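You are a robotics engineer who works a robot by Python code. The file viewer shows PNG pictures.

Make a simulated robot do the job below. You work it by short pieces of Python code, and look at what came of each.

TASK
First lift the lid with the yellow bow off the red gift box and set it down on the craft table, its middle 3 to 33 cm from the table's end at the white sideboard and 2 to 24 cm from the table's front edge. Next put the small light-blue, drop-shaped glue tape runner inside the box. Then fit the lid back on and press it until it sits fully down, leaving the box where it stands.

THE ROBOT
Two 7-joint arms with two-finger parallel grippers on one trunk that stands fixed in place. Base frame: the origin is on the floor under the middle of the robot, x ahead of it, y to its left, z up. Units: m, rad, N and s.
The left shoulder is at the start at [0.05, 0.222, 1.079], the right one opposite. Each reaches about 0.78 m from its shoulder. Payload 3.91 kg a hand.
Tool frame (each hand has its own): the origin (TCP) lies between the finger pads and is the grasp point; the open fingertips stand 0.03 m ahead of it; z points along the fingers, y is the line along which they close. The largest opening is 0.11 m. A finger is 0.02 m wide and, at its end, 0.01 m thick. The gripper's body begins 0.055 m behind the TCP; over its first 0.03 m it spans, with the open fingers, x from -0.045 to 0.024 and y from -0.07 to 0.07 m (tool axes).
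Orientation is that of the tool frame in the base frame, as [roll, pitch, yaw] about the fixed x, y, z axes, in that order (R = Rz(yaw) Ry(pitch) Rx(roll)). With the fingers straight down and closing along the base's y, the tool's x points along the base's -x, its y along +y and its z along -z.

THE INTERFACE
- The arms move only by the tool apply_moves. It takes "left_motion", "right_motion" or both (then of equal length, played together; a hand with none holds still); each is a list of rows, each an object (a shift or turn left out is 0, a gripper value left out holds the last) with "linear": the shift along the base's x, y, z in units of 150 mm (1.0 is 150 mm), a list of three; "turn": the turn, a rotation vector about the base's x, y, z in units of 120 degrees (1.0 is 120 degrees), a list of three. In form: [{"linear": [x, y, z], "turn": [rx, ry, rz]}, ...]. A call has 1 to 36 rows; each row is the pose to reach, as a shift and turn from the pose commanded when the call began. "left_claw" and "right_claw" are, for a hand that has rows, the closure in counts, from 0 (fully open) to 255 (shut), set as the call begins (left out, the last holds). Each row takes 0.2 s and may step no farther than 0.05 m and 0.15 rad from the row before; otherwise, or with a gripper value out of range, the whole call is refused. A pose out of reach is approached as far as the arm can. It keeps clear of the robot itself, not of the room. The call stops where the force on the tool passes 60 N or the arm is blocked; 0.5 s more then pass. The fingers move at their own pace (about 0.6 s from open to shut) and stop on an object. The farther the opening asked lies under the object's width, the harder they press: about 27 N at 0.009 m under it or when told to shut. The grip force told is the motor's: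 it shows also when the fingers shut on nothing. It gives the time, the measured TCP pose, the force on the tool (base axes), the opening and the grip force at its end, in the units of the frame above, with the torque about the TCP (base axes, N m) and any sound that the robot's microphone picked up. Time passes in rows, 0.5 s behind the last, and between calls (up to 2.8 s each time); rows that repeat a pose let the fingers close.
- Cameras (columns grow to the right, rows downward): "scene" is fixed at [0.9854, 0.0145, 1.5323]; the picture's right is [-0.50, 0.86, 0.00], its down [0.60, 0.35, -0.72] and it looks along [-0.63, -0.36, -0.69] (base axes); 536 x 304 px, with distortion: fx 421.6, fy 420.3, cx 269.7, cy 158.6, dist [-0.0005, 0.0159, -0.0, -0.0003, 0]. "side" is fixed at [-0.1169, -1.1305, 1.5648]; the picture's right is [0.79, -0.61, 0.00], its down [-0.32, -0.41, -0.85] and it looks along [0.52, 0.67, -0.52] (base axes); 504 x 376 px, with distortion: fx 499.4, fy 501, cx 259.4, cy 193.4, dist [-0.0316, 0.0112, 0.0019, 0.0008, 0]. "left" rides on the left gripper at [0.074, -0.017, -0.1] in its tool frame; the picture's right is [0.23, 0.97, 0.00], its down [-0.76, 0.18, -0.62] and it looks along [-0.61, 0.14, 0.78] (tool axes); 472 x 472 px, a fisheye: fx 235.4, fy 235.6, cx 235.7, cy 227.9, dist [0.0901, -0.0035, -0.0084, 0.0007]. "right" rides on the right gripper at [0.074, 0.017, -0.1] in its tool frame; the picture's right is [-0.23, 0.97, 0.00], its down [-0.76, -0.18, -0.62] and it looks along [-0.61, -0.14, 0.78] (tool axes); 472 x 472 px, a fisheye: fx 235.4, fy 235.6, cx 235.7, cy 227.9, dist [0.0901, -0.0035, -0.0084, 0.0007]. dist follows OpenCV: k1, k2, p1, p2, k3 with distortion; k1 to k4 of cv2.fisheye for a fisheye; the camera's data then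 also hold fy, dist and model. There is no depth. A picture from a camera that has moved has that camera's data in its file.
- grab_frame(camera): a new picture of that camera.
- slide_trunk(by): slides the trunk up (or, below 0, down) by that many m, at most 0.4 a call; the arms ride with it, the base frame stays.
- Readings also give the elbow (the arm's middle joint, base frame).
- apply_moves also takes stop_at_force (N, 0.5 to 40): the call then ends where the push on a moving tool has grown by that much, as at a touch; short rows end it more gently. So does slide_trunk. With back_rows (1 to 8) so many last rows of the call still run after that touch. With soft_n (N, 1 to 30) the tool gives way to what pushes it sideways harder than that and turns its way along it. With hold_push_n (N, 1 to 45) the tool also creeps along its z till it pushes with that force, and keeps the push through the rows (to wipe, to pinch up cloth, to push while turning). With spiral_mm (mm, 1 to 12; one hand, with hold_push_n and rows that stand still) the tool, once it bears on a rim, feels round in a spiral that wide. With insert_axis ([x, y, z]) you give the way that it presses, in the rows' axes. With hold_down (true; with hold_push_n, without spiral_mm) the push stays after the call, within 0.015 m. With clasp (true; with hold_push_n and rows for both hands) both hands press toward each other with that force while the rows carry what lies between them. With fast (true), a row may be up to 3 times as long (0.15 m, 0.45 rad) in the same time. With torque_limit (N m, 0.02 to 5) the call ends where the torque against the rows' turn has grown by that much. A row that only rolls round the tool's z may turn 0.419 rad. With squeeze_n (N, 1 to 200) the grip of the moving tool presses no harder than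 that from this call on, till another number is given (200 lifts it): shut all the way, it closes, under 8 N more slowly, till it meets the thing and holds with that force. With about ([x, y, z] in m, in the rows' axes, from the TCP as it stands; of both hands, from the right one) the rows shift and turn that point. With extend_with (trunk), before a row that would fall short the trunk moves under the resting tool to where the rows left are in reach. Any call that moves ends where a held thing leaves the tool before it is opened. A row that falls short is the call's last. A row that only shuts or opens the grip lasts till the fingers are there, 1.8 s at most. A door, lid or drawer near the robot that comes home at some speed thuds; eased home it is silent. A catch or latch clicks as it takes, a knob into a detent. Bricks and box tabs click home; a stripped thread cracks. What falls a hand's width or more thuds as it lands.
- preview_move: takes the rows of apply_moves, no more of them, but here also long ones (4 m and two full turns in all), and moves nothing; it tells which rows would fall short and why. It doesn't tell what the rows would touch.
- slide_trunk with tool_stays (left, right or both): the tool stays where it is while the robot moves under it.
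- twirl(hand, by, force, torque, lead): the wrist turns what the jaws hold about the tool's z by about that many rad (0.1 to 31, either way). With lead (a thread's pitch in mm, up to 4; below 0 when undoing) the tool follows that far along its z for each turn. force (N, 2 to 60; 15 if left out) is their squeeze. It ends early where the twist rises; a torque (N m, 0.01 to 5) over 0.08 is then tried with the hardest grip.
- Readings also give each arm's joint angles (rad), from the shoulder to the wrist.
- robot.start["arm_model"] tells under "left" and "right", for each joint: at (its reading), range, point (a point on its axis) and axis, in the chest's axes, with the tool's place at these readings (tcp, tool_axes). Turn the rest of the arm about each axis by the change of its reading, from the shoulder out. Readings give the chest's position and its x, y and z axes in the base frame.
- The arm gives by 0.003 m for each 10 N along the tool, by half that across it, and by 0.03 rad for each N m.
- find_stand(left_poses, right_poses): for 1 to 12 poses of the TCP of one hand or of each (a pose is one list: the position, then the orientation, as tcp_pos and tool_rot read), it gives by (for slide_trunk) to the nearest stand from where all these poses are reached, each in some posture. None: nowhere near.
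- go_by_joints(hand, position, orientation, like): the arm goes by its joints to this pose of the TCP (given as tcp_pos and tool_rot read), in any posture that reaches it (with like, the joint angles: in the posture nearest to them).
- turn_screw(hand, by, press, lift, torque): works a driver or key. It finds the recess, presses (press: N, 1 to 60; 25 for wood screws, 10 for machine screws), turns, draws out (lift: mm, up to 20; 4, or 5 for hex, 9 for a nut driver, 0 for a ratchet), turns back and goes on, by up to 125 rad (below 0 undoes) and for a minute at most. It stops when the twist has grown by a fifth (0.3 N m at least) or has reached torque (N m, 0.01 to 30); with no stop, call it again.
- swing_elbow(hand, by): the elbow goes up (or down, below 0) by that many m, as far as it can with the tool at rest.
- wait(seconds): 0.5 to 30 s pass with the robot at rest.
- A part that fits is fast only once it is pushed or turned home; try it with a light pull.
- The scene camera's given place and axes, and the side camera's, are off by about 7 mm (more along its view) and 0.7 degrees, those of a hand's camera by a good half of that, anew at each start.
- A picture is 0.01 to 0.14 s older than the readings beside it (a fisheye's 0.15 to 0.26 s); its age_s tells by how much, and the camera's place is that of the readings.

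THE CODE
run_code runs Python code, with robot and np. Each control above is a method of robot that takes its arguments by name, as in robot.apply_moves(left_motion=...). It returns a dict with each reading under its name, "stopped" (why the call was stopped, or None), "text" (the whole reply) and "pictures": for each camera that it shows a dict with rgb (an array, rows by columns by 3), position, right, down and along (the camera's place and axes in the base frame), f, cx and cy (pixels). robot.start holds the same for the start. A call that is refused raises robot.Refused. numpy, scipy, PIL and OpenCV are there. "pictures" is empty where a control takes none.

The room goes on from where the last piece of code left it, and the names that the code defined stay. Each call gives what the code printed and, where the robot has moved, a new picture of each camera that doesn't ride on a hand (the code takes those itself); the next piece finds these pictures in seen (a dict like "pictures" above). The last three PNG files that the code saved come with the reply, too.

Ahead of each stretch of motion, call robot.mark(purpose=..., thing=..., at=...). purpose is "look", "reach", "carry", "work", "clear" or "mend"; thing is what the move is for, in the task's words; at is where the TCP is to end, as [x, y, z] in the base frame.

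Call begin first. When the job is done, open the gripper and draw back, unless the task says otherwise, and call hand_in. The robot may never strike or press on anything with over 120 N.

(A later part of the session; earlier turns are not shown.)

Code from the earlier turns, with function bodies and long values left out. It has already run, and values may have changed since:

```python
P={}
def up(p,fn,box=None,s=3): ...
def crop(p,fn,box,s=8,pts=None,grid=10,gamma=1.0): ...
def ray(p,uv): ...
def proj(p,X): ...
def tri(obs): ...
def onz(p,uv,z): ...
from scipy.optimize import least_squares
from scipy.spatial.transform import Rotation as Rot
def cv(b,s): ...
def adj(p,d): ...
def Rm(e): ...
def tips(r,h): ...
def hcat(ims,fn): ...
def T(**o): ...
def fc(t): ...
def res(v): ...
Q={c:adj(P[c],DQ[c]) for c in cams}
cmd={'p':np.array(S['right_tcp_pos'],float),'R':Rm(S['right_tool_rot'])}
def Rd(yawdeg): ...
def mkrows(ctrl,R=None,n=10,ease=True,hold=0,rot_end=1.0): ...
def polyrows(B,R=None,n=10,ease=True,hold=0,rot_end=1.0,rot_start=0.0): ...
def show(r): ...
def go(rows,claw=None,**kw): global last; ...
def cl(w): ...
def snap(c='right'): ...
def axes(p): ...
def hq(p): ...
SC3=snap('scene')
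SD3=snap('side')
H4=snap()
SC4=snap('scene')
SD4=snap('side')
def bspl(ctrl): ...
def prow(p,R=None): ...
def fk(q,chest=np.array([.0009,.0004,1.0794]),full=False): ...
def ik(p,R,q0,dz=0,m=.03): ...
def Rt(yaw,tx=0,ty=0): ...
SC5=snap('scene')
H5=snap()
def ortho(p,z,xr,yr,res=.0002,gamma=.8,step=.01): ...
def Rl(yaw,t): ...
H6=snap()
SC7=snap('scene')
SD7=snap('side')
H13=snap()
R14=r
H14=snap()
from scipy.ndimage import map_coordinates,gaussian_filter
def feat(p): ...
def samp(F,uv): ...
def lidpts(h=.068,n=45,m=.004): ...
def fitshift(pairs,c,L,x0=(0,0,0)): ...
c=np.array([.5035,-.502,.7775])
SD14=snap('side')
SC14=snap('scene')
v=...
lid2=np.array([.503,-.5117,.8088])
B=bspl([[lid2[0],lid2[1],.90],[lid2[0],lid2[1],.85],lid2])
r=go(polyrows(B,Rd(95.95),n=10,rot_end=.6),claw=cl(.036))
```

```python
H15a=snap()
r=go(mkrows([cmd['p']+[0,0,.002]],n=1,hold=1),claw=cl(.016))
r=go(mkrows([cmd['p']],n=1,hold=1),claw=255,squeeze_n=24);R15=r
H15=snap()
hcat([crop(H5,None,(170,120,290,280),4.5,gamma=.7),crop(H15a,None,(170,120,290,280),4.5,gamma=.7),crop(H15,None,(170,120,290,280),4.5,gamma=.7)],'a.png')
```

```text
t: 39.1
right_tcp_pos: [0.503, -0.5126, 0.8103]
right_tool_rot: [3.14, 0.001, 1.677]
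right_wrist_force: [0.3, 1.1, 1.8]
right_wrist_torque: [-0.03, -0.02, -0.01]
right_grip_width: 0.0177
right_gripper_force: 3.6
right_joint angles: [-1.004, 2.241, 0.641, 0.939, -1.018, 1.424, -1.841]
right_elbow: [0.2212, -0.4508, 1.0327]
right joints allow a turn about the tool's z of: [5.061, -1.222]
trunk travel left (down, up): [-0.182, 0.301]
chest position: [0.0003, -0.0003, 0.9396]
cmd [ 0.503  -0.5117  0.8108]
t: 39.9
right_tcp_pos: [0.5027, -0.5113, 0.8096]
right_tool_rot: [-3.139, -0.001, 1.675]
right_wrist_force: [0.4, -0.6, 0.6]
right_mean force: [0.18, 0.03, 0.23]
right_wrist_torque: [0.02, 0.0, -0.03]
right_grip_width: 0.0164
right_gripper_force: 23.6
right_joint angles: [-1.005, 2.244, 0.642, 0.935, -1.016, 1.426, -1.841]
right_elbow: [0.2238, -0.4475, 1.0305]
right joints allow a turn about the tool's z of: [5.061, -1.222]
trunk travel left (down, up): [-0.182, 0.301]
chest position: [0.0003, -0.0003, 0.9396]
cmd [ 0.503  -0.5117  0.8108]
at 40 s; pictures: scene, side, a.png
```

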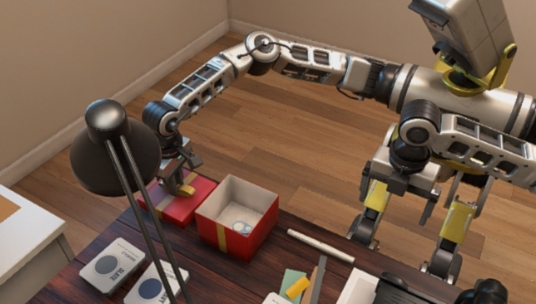

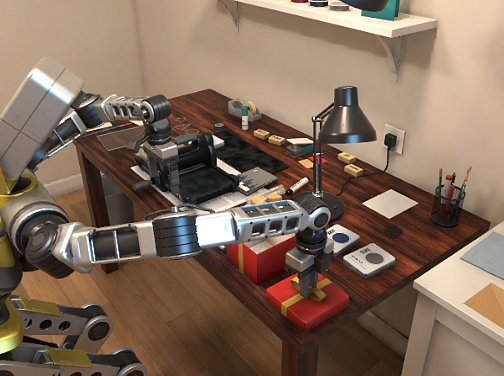

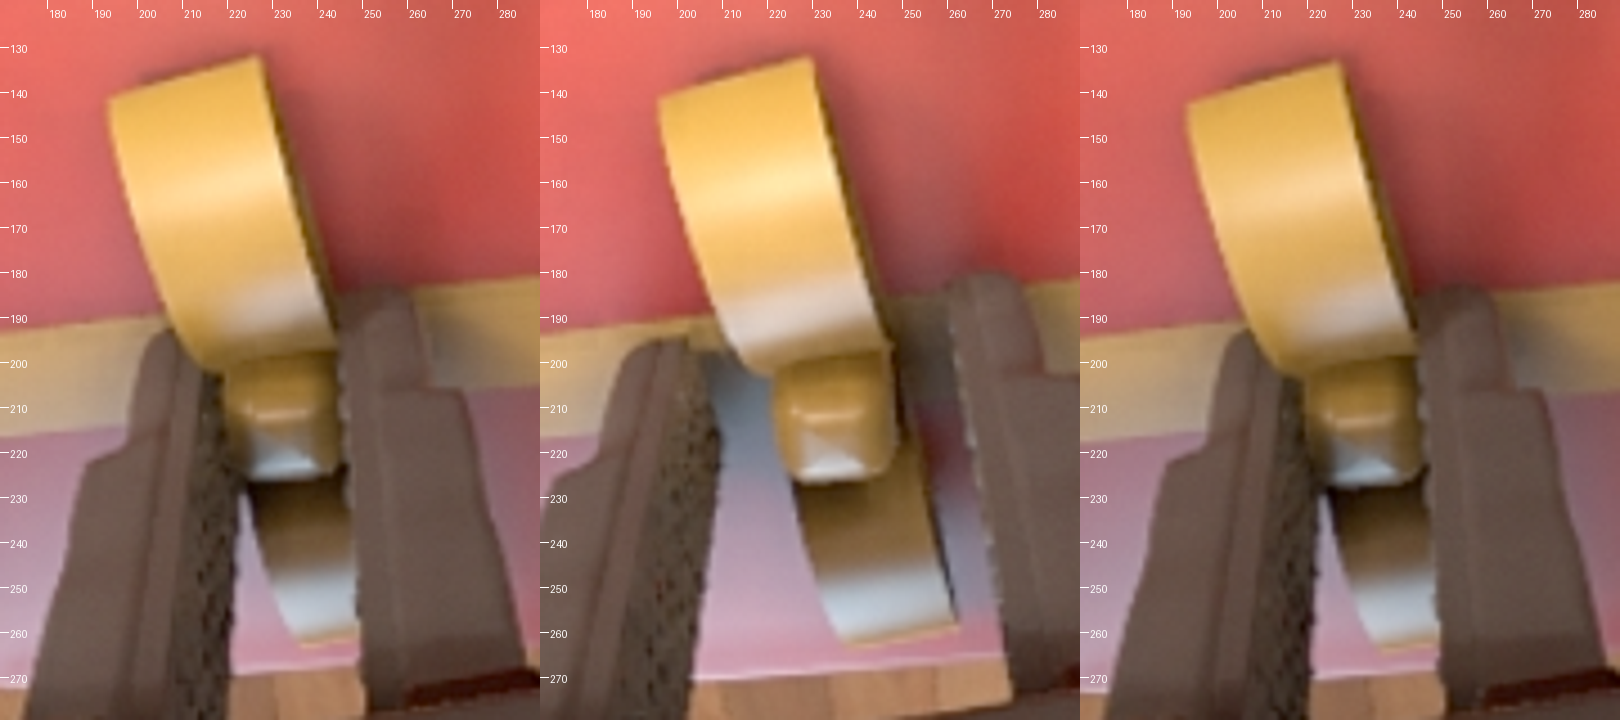

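```python
tgt=np.array([.5087,-.331,.919])
robot.mark(purpose='carry',thing='lid with the yellow bow',at=[tgt[0],tgt[1],.881])
r=go(mkrows([cmd['p']+[0,0,.02]],n=4))
assert not r['stopped'] and abs(r['right_grip_width']-R15['right_grip_width'])<.0005
B=bspl([[.503,-.5117,.89],[.503,-.5117,.942],[tgt[0],tgt[1]-.02,.942],tgt])
m=(B[:,1]>-.478)&(B[:,1]<-.34);print(B[m][:,2].min());assert B[m][:,2].min()>.922
r=go(polyrows(B,Rd(97.3),n=20,rot_start=.2));R16=r;H16=snap();SC16=snap('scene');SD16=snap('side');L16=snap('left')
hcat([crop(SC4,None,(185,140,295,270),7,gamma=.7),crop(SC16,None,(185,140,295,270),7,gamma=.7)],'a.png')
hcat([crop(SD4,None,(210,170,310,290),7,gamma=.7),crop(SD16,None,(210,170,310,290),7,gamma=.7)],'b.png')
hcat([crop(H4,None,(80,50,380,290),2.7),crop(H16,None,(80,50,380,290),2.7)],'c.png')
```

```text
t: 41.0
right_tcp_pos: [0.503, -0.5109, 0.8291]
right_tool_rot: [-3.141, 0.001, 1.675]
right_wrist_force: [0.5, -0.2, 0.3]
right_wrist_torque: [-0.02, 0.03, -0.03]
right_grip_width: 0.0164
right_gripper_force: 24.1
right_joint angles: [-0.974, 2.257, 0.641, 0.913, -1.012, 1.468, -1.85]
right_elbow: [0.2212, -0.444, 1.0398]
right joints allow a turn about the tool's z of: [5.061, -1.222]
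trunk travel left (down, up): [-0.182, 0.301]
chest position: [0.0003, -0.0003, 0.9396]
cmd [ 0.503  -0.5117  0.8308]
0.9265484034200666
t: 45.4
right_tcp_pos: [0.509, -0.3306, 0.917]
right_tool_rot: [-3.137, -0.003, 1.703]
right_wrist_force: [0.2, 0.3, 0.3]
right_wrist_torque: [0.01, 0.0, 0.02]
right_grip_width: 0.0164
right_gripper_force: 24.0
right_joint angles: [-0.773, 2.466, 0.73, 1.23, -0.922, 1.55, -1.414]
right_elbow: [0.229, -0.3997, 1.1022]
right joints allow a turn about the tool's z of: [4.363, -1.571]
trunk travel left (down, up): [-0.182, 0.301]
chest position: [0.0003, -0.0003, 0.9396]
cmd [ 0.5087 -0.331   0.919 ]
at 45 s; pictures: scene, side, a.png, b.png, c.png
```

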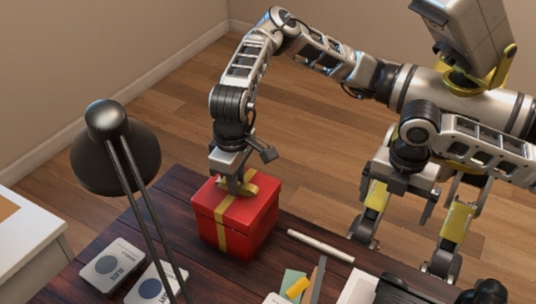

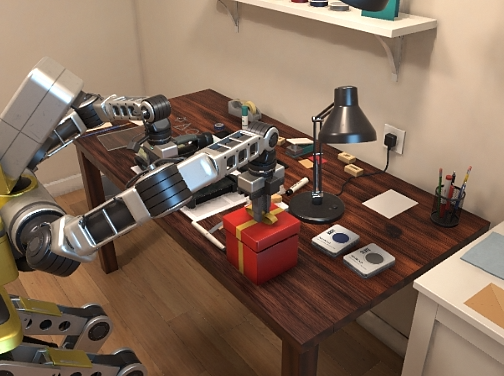

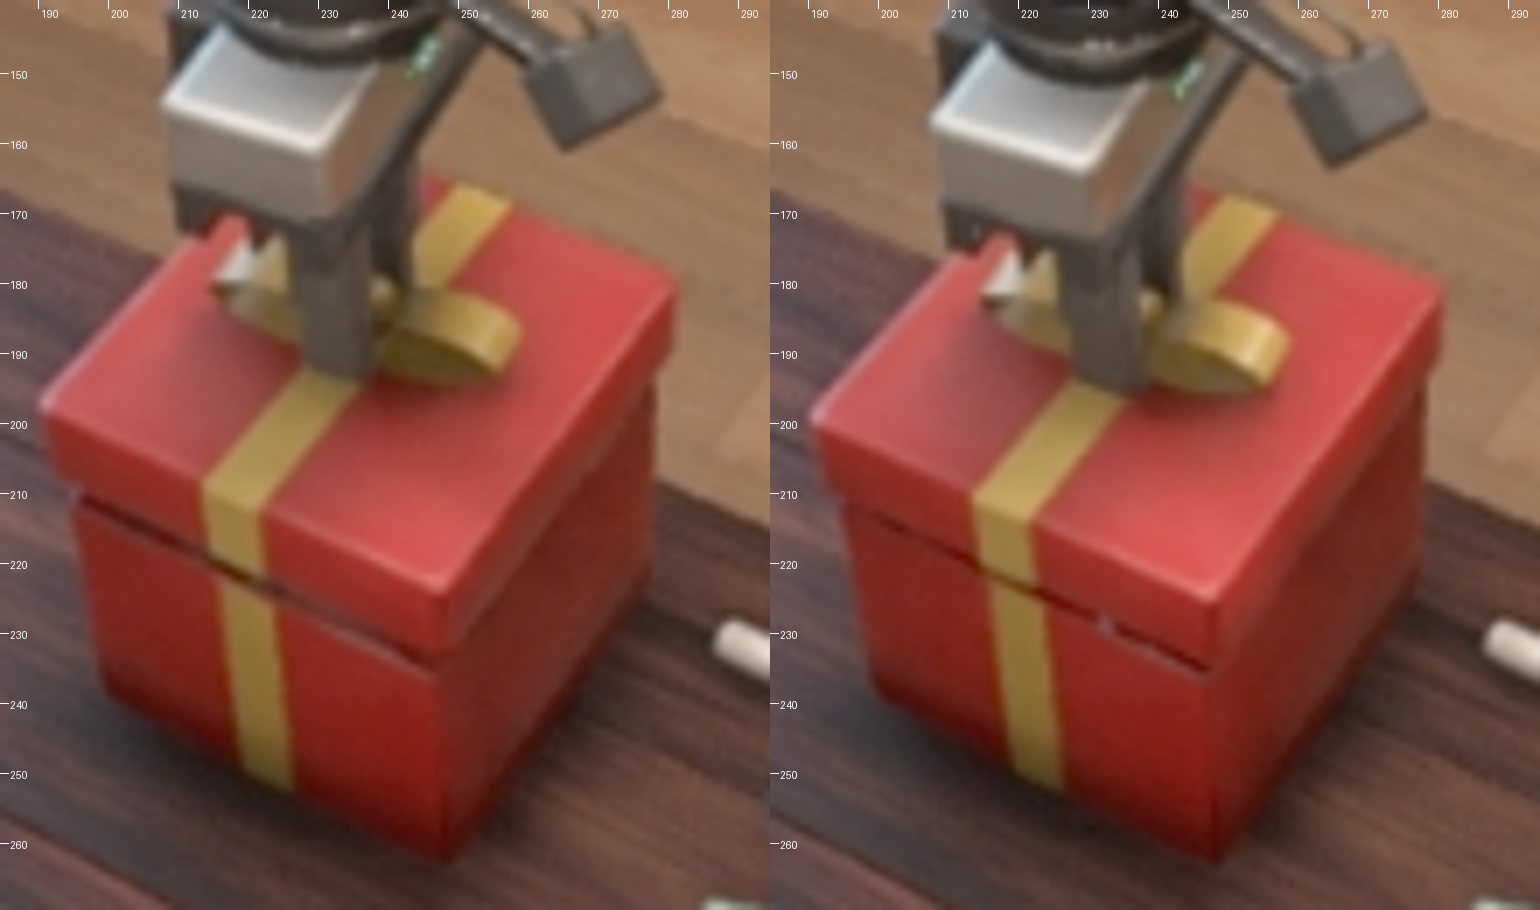

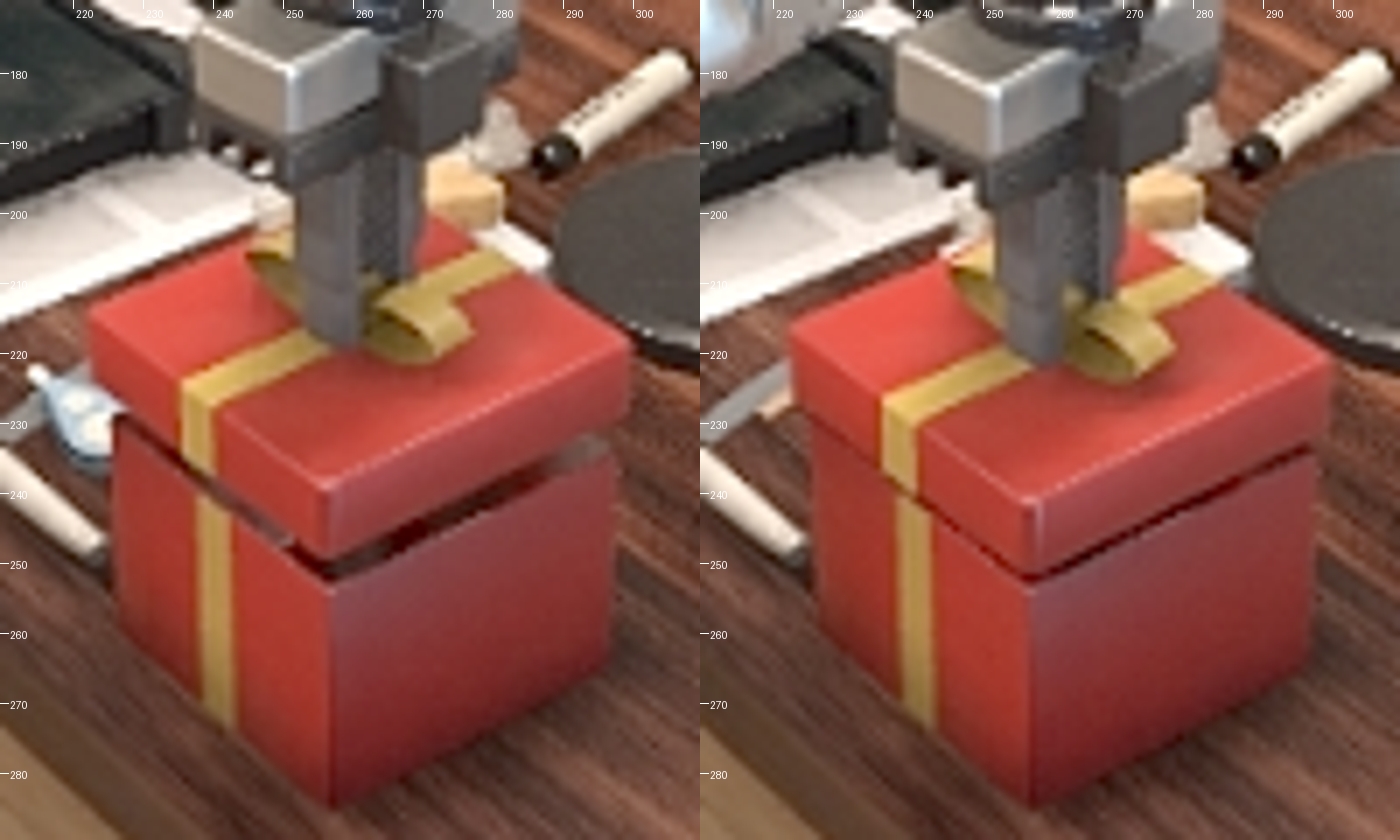

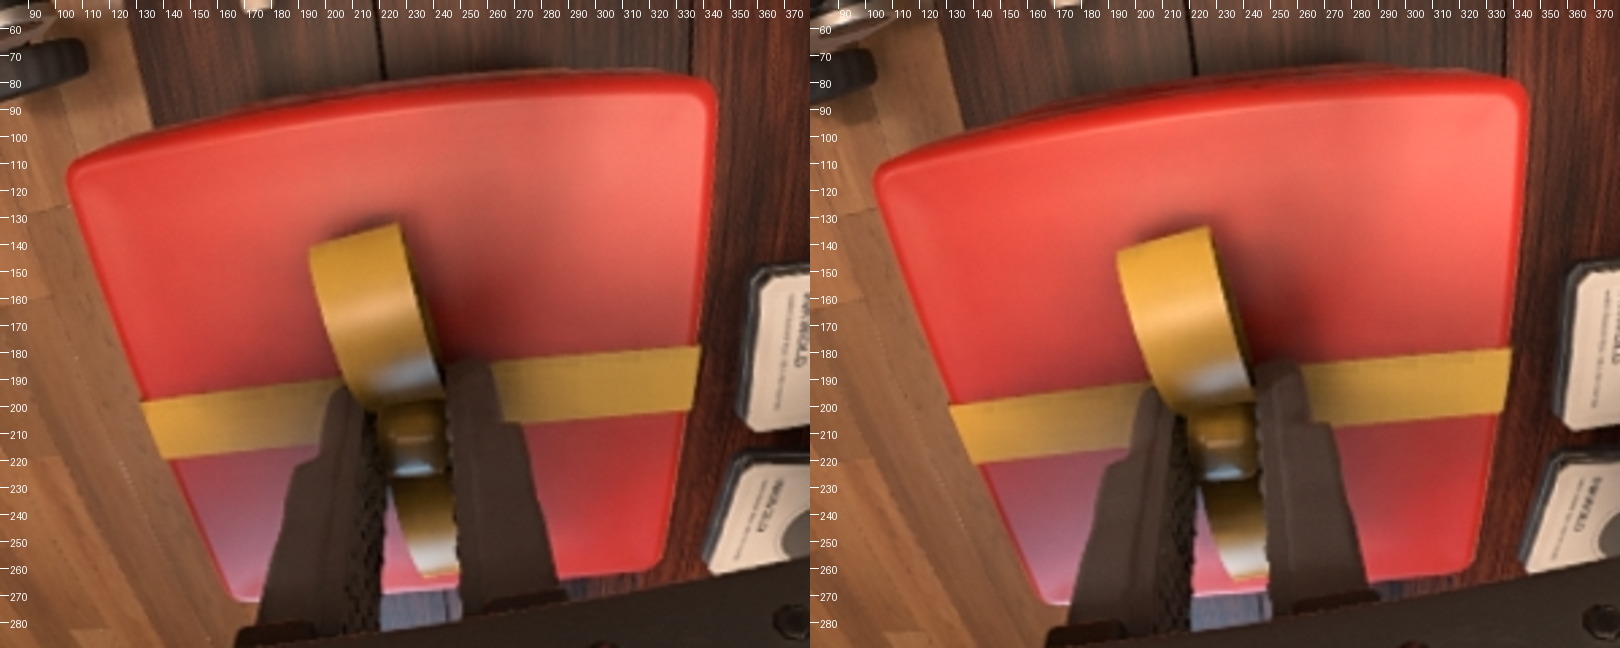

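```python
def fit4(pairs,c,L,x0):
    D=[(cam,samp(feat(a),proj(cam,Lk+c)),feat(b),Lk) for (cam,a,b),Lk in zip(pairs,L)]
    def f(v):
        o=[]
        for cam,ref,Fb,Lk in D:
            X=Lk@Rot.from_rotvec([v[4],v[5],v[3]] if len(v)>4 else [0,0,v[3]]).as_matrix().T+c+v[:3]
            d=samp(Fb,proj(cam,X))-ref;d-=np.median(d,1)[:,None];o.append((d*np.array([[4],[.6]])).ravel())
        return np.concatenate(o)
    v=least_squares(f,x0,loss='cauchy',f_scale=.1,x_scale=[.001]*3+[.01]*(len(x0)-3)).x
    return np.r_[v[:3]*1000,np.degrees(v[3:])]
Lp=lidpts(n=100,m=.003);Lp=Lp[np.abs(Lp[:,:2]).max(1)>.048]
Lsc=Lp[~((Lp[:,0]<0)&(Lp[:,1]<-.015))];Lsd=Lp[~((Lp[:,0]>0)&(Lp[:,1]>.015))]
c=np.array([.5095,-.331,.849])
print('now vs gripped seat',fit4([(Q['scene'],SC3,SC16),(Q['side'],SD3,SD16)],c,[Lsc,Lsd],(0,0,.037,0)))
print('now vs start',fit4([(Q['scene'],P['scene'],SC16),(Q['side'],P['side'],SD16)],c,[Lsc,Lsd],(0,0,.037,0)))
print('now vs start 6',fit4([(Q['scene'],P['scene'],SC16),(Q['side'],P['side'],SD16)],c,[Lsc,Lsd],(0,0,.037,0,0,0)))
print('lifted vs seat',fit4([(Q['scene'],SC3,SC4),(Q['side'],SD3,SD4)],c,[Lsc,Lsd],(0,0,.042,0)))
print('seat vs start',fit4([(Q['scene'],P['scene'],SC3),(Q['side'],P['side'],SD3)],c,[Lsc,Lsd],(0,0,0.001,0)))
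```

```text
now vs gripped seat [-0.9619  0.1303 36.661   0.3033]
now vs start [-1.7531 -0.3724 36.415   0.8273]
now vs start 6 [-1.5078 -0.336  36.4785  0.7567  0.6117  0.0953]
lifted vs seat [-0.3862  1.2902 42.4545 -0.0409]
seat vs start [-0.7021 -0.335  -0.0198  0.3761]
at 45 s; pictures: none, as the robot has not moved
```

```python
p0=cmd['p'].copy();pt=p0+[.0014,.0002,0];zs=p0[2]-.0365
robot.mark(purpose='work',thing='lid with the yellow bow',at=[pt[0],pt[1],.881])
B=np.array([p0,pt-[0,0,.004],[pt[0],pt[1],zs-.003]])
r=go(polyrows(B,Rd(96.7),n=12,ease=False,rot_end=.12),stop_at_force=4);R17=r
H17=snap();SC17=snap('scene');SD17=snap('side')
print('now vs start 6',fit4([(Q['scene'],P['scene'],SC17),(Q['side'],P['side'],SD17)],c,[Lsc,Lsd],(0,0,r['right_tcp_pos'][2]-.8805,0,0,0)))
hcat([crop(SC3,None,(185,140,295,270),7,gamma=.7),crop(SC17,None,(185,140,295,270),7,gamma=.7)],'a.png')
hcat([crop(SD3,None,(210,170,310,290),7,gamma=.7),crop(SD17,None,(210,170,310,290),7,gamma=.7)],'b.png')
```

```text
t: 48.7
right_tcp_pos: [0.5098, -0.3302, 0.8803]
right_tool_rot: [-3.139, 0.001, 1.688]
right_wrist_force: [-0.5, -0.7, 0.7]
right_wrist_torque: [0.01, 0.0, 0.0]
right_grip_width: 0.0164
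right_gripper_force: 24.4
right_joint angles: [-0.822, 2.431, 0.73, 1.304, -0.967, 1.466, -1.365]
right_elbow: [0.2348, -0.405, 1.091]
right joints allow a turn about the tool's z of: [4.363, -1.745]
trunk travel left (down, up): [-0.182, 0.3]
chest position: [0.0003, -0.0003, 0.9401]
stopped in row 12 (right hand): the force on the tool changed by as much as was asked; the commanded pose now lies on the row's line, as far along as the tool got
cmd [ 0.5098 -0.3302  0.8803]
now vs start 6 [-0.5964 -0.2463 -0.2764  0.0463  0.5197 -0.1652]
at 49 s; pictures: scene, side, a.png, b.png
```

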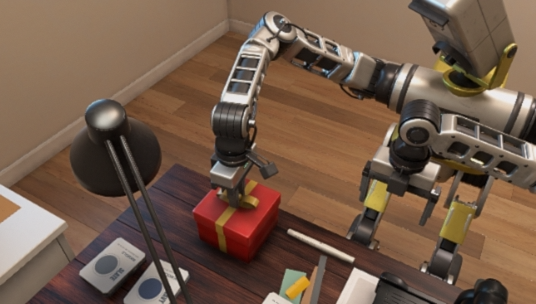

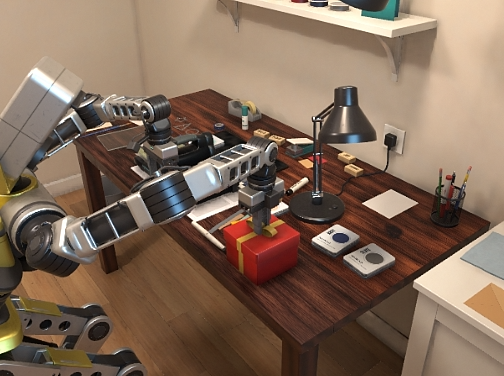

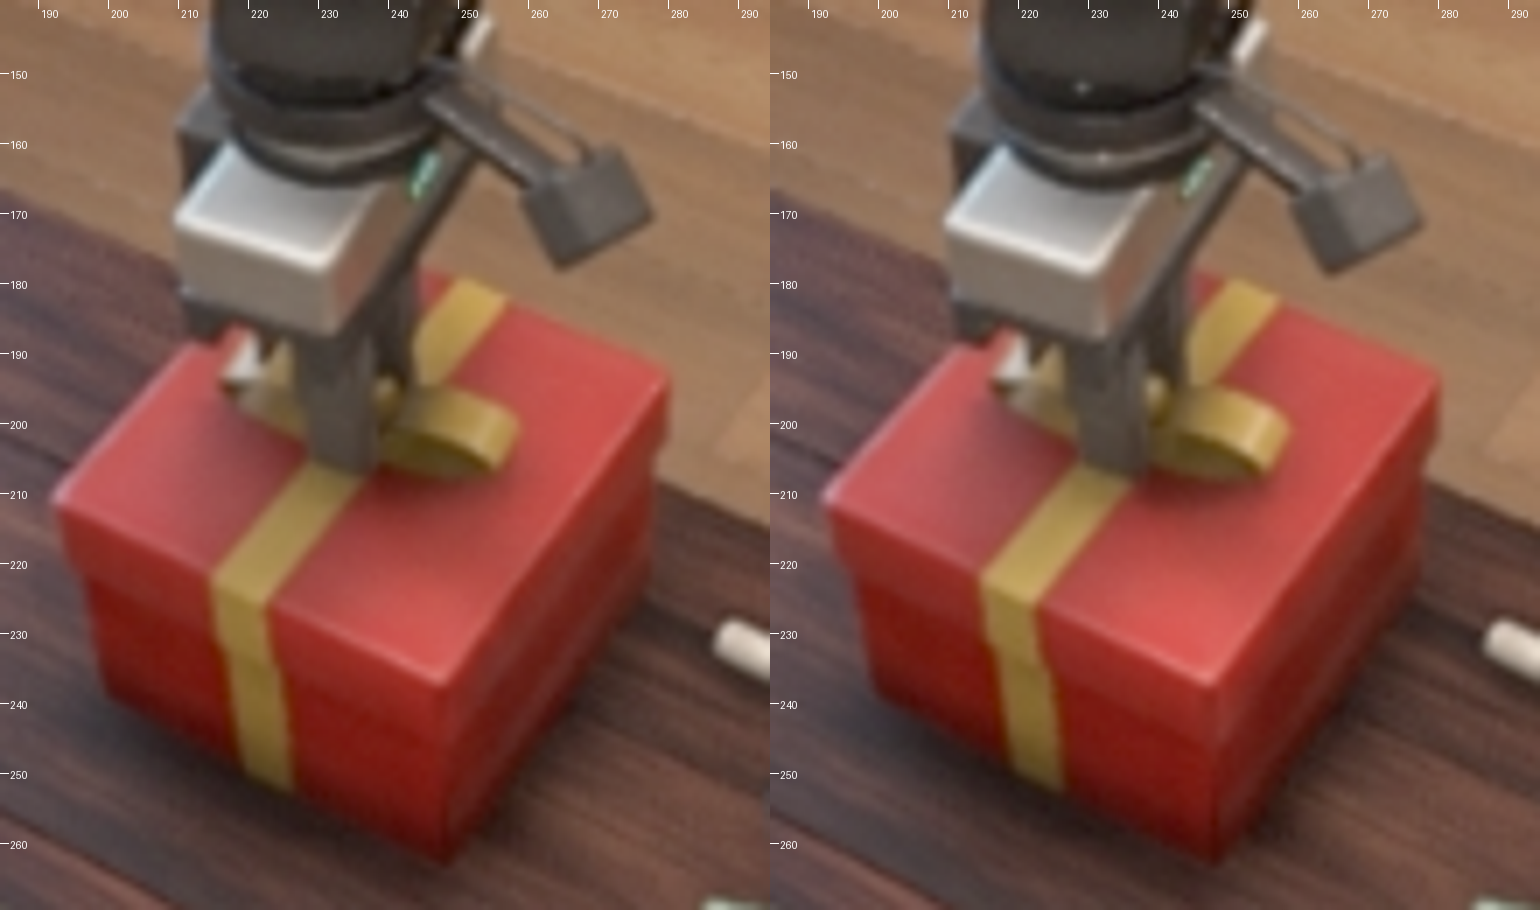

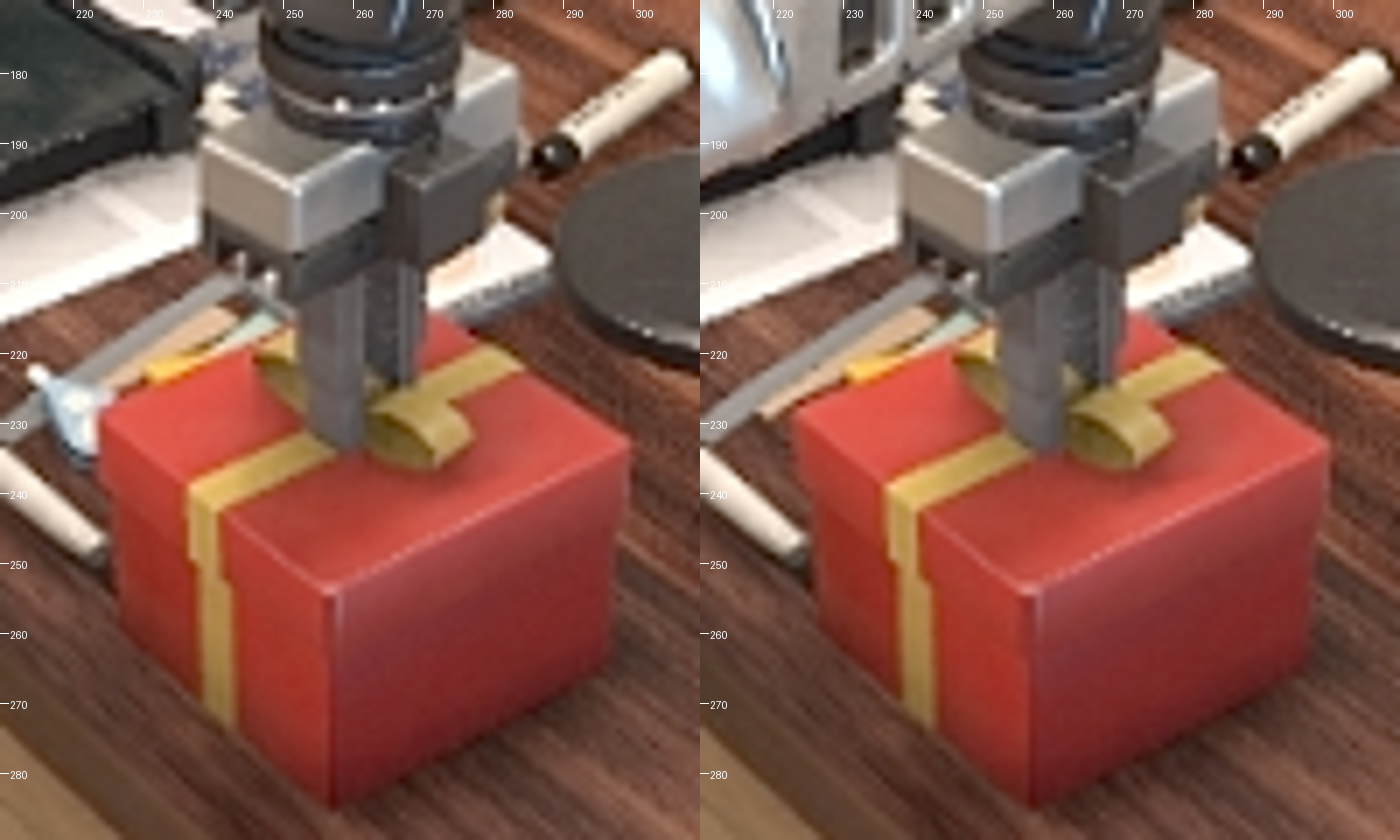

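```python
r=go(mkrows([cmd['p']],n=1,hold=3),hold_push_n=10);R18=r
SC18=snap('scene');SD18=snap('side')
print('now vs start 6',fit4([(Q['scene'],P['scene'],SC18),(Q['side'],P['side'],SD18)],c,[Lsc,Lsd],(0,0,.001,0,0,0)))
```

```text
t: 49.7
right_tcp_pos: [0.5089, -0.3305, 0.8786]
right_tool_rot: [-3.141, 0.0, 1.687]
right_wrist_force: [0.5, -1.1, 8.4]
right_mean force: [0.08, -0.83, 7.04]
right_wrist_torque: [-0.03, 0.07, -0.04]
right_grip_width: 0.0164
right_gripper_force: 23.7
right_joint angles: [-0.824, 2.429, 0.728, 1.307, -0.969, 1.461, -1.363]
right_elbow: [0.2318, -0.4074, 1.0857]
right joints allow a turn about the tool's z of: [4.363, -1.745]
trunk travel left (down, up): [-0.182, 0.3]
chest position: [-0.0003, 0.001, 0.9408]
cmd [ 0.5098 -0.3302  0.8803]
now vs start 6 [-0.7875  0.1208 -1.8856  0.103   0.6504 -0.2933]
at 50 s; pictures: scene, side
```

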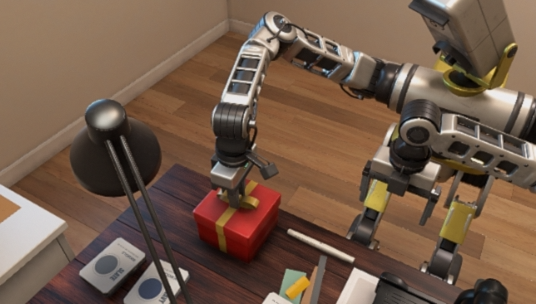

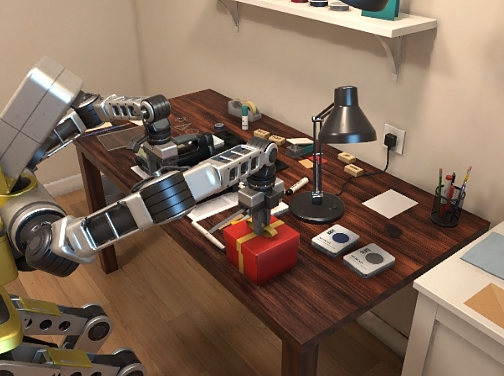

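```python
cmd['p']=np.array([.509,-.3305,.876])
robot.mark(purpose='clear',thing='lid with the yellow bow',at=[.43,-.35,1.0])
r=go(mkrows([cmd['p']+[0,0,.004]],n=1))
r=go(mkrows([cmd['p']+[0,0,.002]],n=2),claw=cl(.06))
assert r['right_grip_width']>.04
r=go(mkrows([[.509,-.3305,.98],[.43,-.35,1.0]],n=9),claw=0)
H19=snap();SC19=snap('scene');SD19=snap('side');L19=snap('left')
print('lid vs start',fit4([(Q['scene'],P['scene'],SC19),(Q['side'],P['side'],SD19)],c,[Lp,Lp],(0,0,.001,0,0,0)))
hcat([crop(P['scene'],None,(60,90,380,304),2.8,gamma=.8,grid=0),crop(SC19,None,(60,90,380,304),2.8,gamma=.8,grid=0)],'a.png')
hcat([crop(P['side'],None,(185,180,315,295),6.5,gamma=.7),crop(SD19,None,(185,180,315,295),6.5,gamma=.7)],'b.png')
up(H19,'c.png',s=2)
```

```text
t: 50.2
right_tcp_pos: [0.5098, -0.3308, 0.8792]
right_tool_rot: [-3.141, 0.0, 1.687]
right_wrist_force: [0.1, -0.3, 4.6]
right_wrist_torque: [-0.05, 0.07, 0.0]
right_grip_width: 0.0164
right_gripper_force: 24.3
right_joint angles: [-0.822, 2.431, 0.728, 1.307, -0.969, 1.463, -1.363]
right_elbow: [0.2323, -0.4042, 1.089]
right joints allow a turn about the tool's z of: [4.363, -1.745]
trunk travel left (down, up): [-0.182, 0.3]
chest position: [-0.0, 0.0009, 0.9407]
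cmd [ 0.509  -0.3305  0.88  ]
t: 51.1
right_tcp_pos: [0.5094, -0.3301, 0.8792]
right_tool_rot: [-3.141, 0.002, 1.687]
right_wrist_force: [-0.5, -0.1, 0.5]
right_wrist_torque: [0.03, 0.02, 0.03]
right_grip_width: 0.06
right_gripper_force: 0.0
right_joint angles: [-0.819, 2.431, 0.726, 1.309, -0.967, 1.463, -1.361]
right_elbow: [0.2286, -0.4086, 1.0885]
right joints allow a turn about the tool's z of: [4.363, -1.745]
trunk travel left (down, up): [-0.182, 0.3]
chest position: [0.0002, 0.0008, 0.9408]
cmd [ 0.509  -0.3305  0.882 ]
t: 53.3
right_tcp_pos: [0.4303, -0.3501, 0.9964]
right_tool_rot: [3.141, 0.0, 1.687]
right_wrist_force: [0.1, 0.7, 0.4]
right_wrist_torque: [-0.02, 0.0, -0.01]
right_grip_width: 0.1098
right_gripper_force: 0.1
right_joint angles: [-0.464, 2.33, 0.707, 1.415, -0.922, 1.745, -1.344]
right_elbow: [0.1589, -0.4278, 1.1263]
right joints allow a turn about the tool's z of: [4.538, -1.745]
trunk travel left (down, up): [-0.182, 0.3]
chest position: [0.0002, 0.0008, 0.9408]
cmd [ 0.43 -0.35  1.  ]
lid vs start [-0.5362  0.3765 -0.0674  0.2183  0.0996 -0.1881]
at 53 s; pictures: scene, side, a.png, b.png, c.png
```

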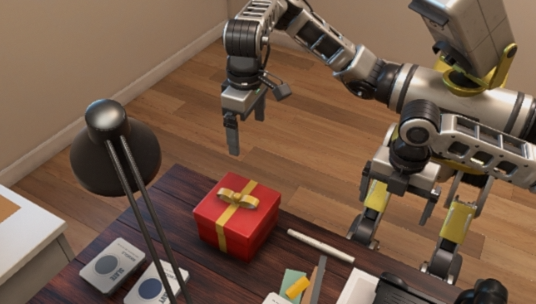

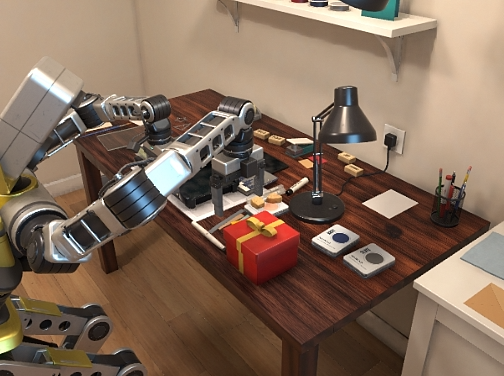

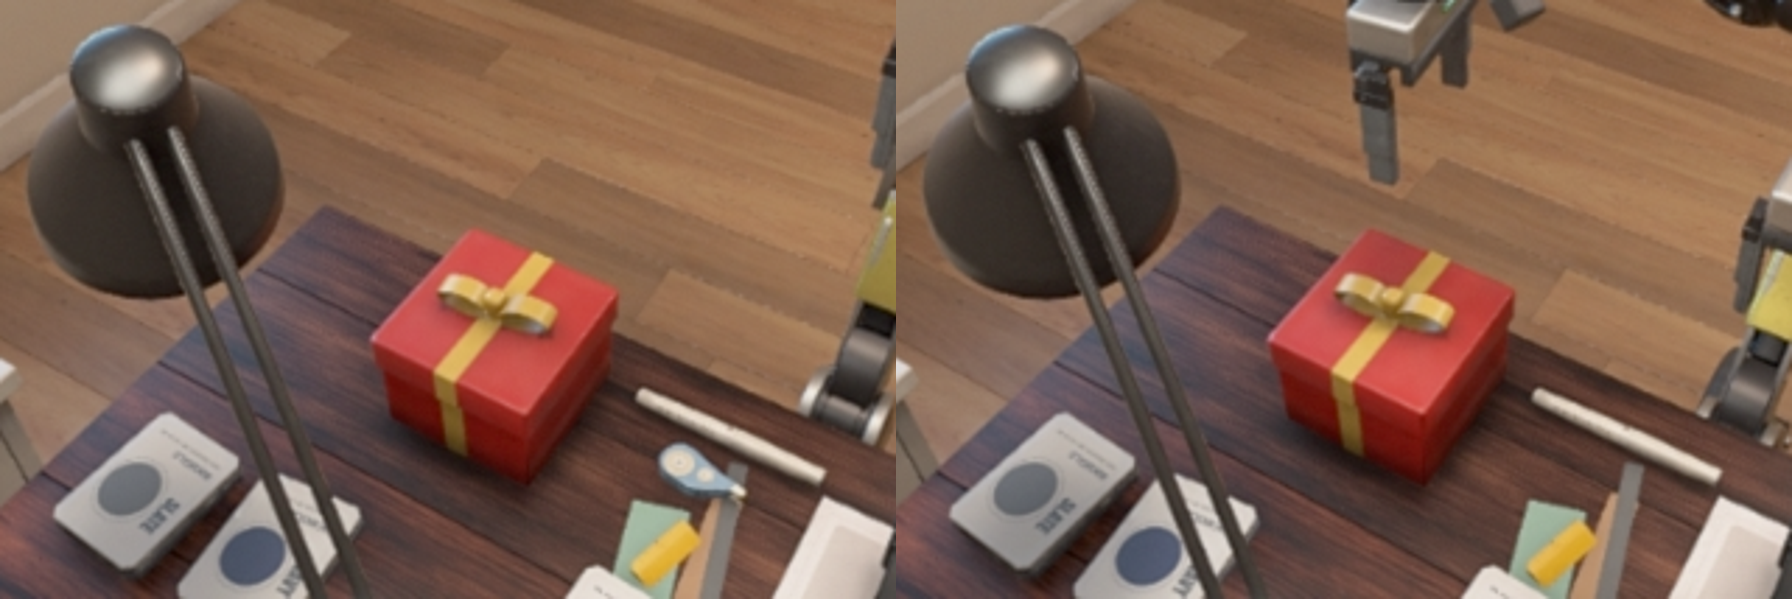

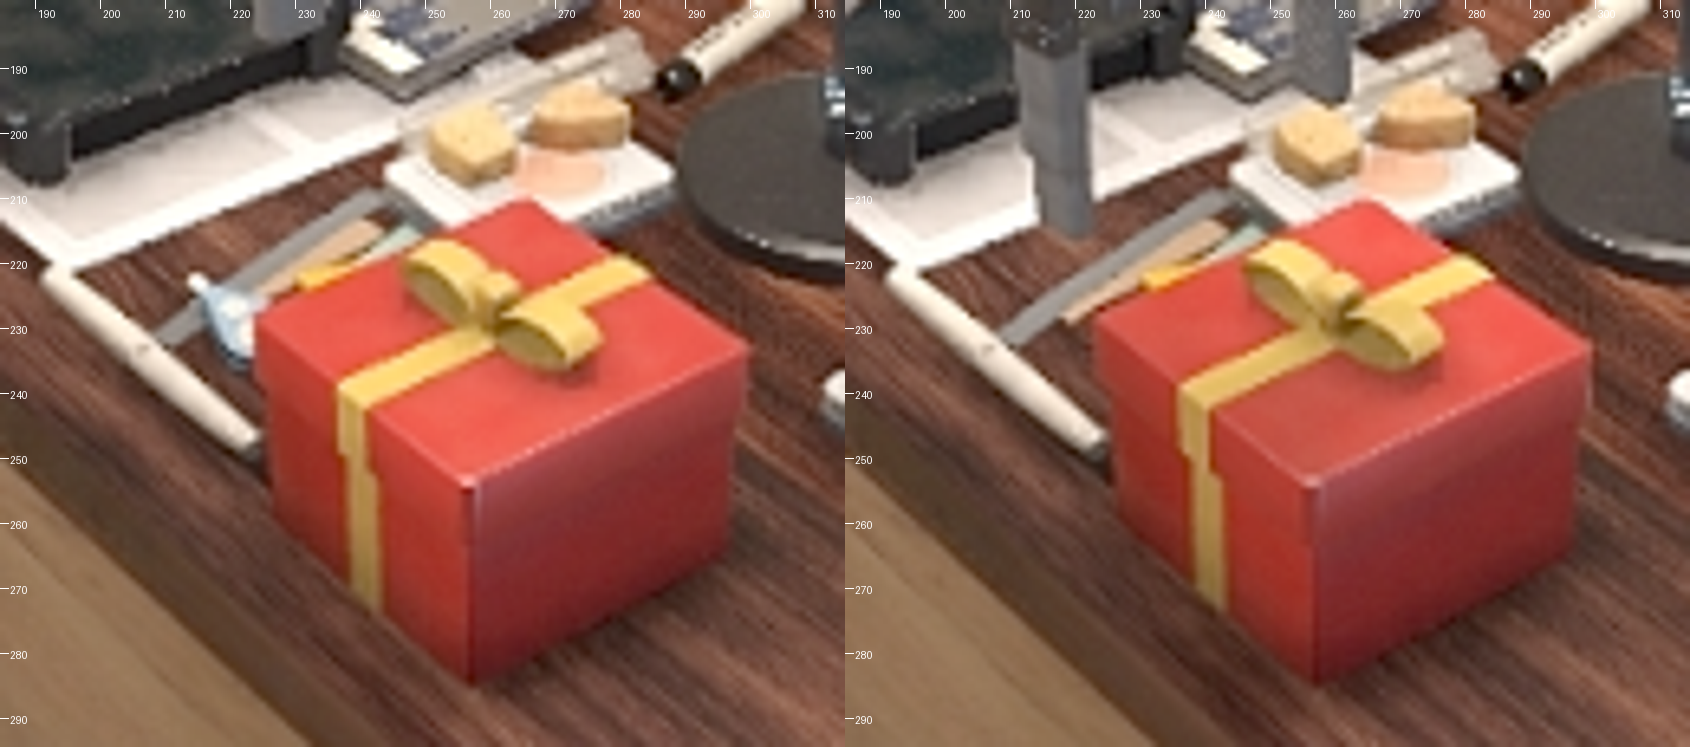

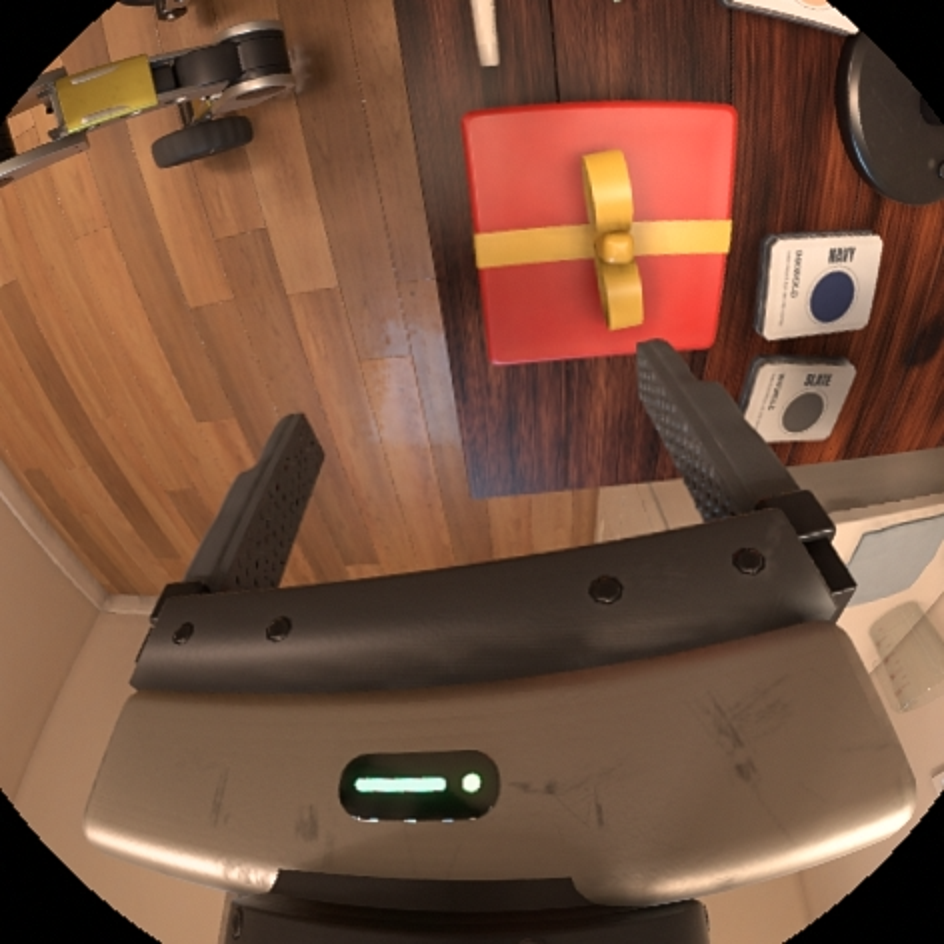

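Request:
hand_in()

```text
Handed in.
```

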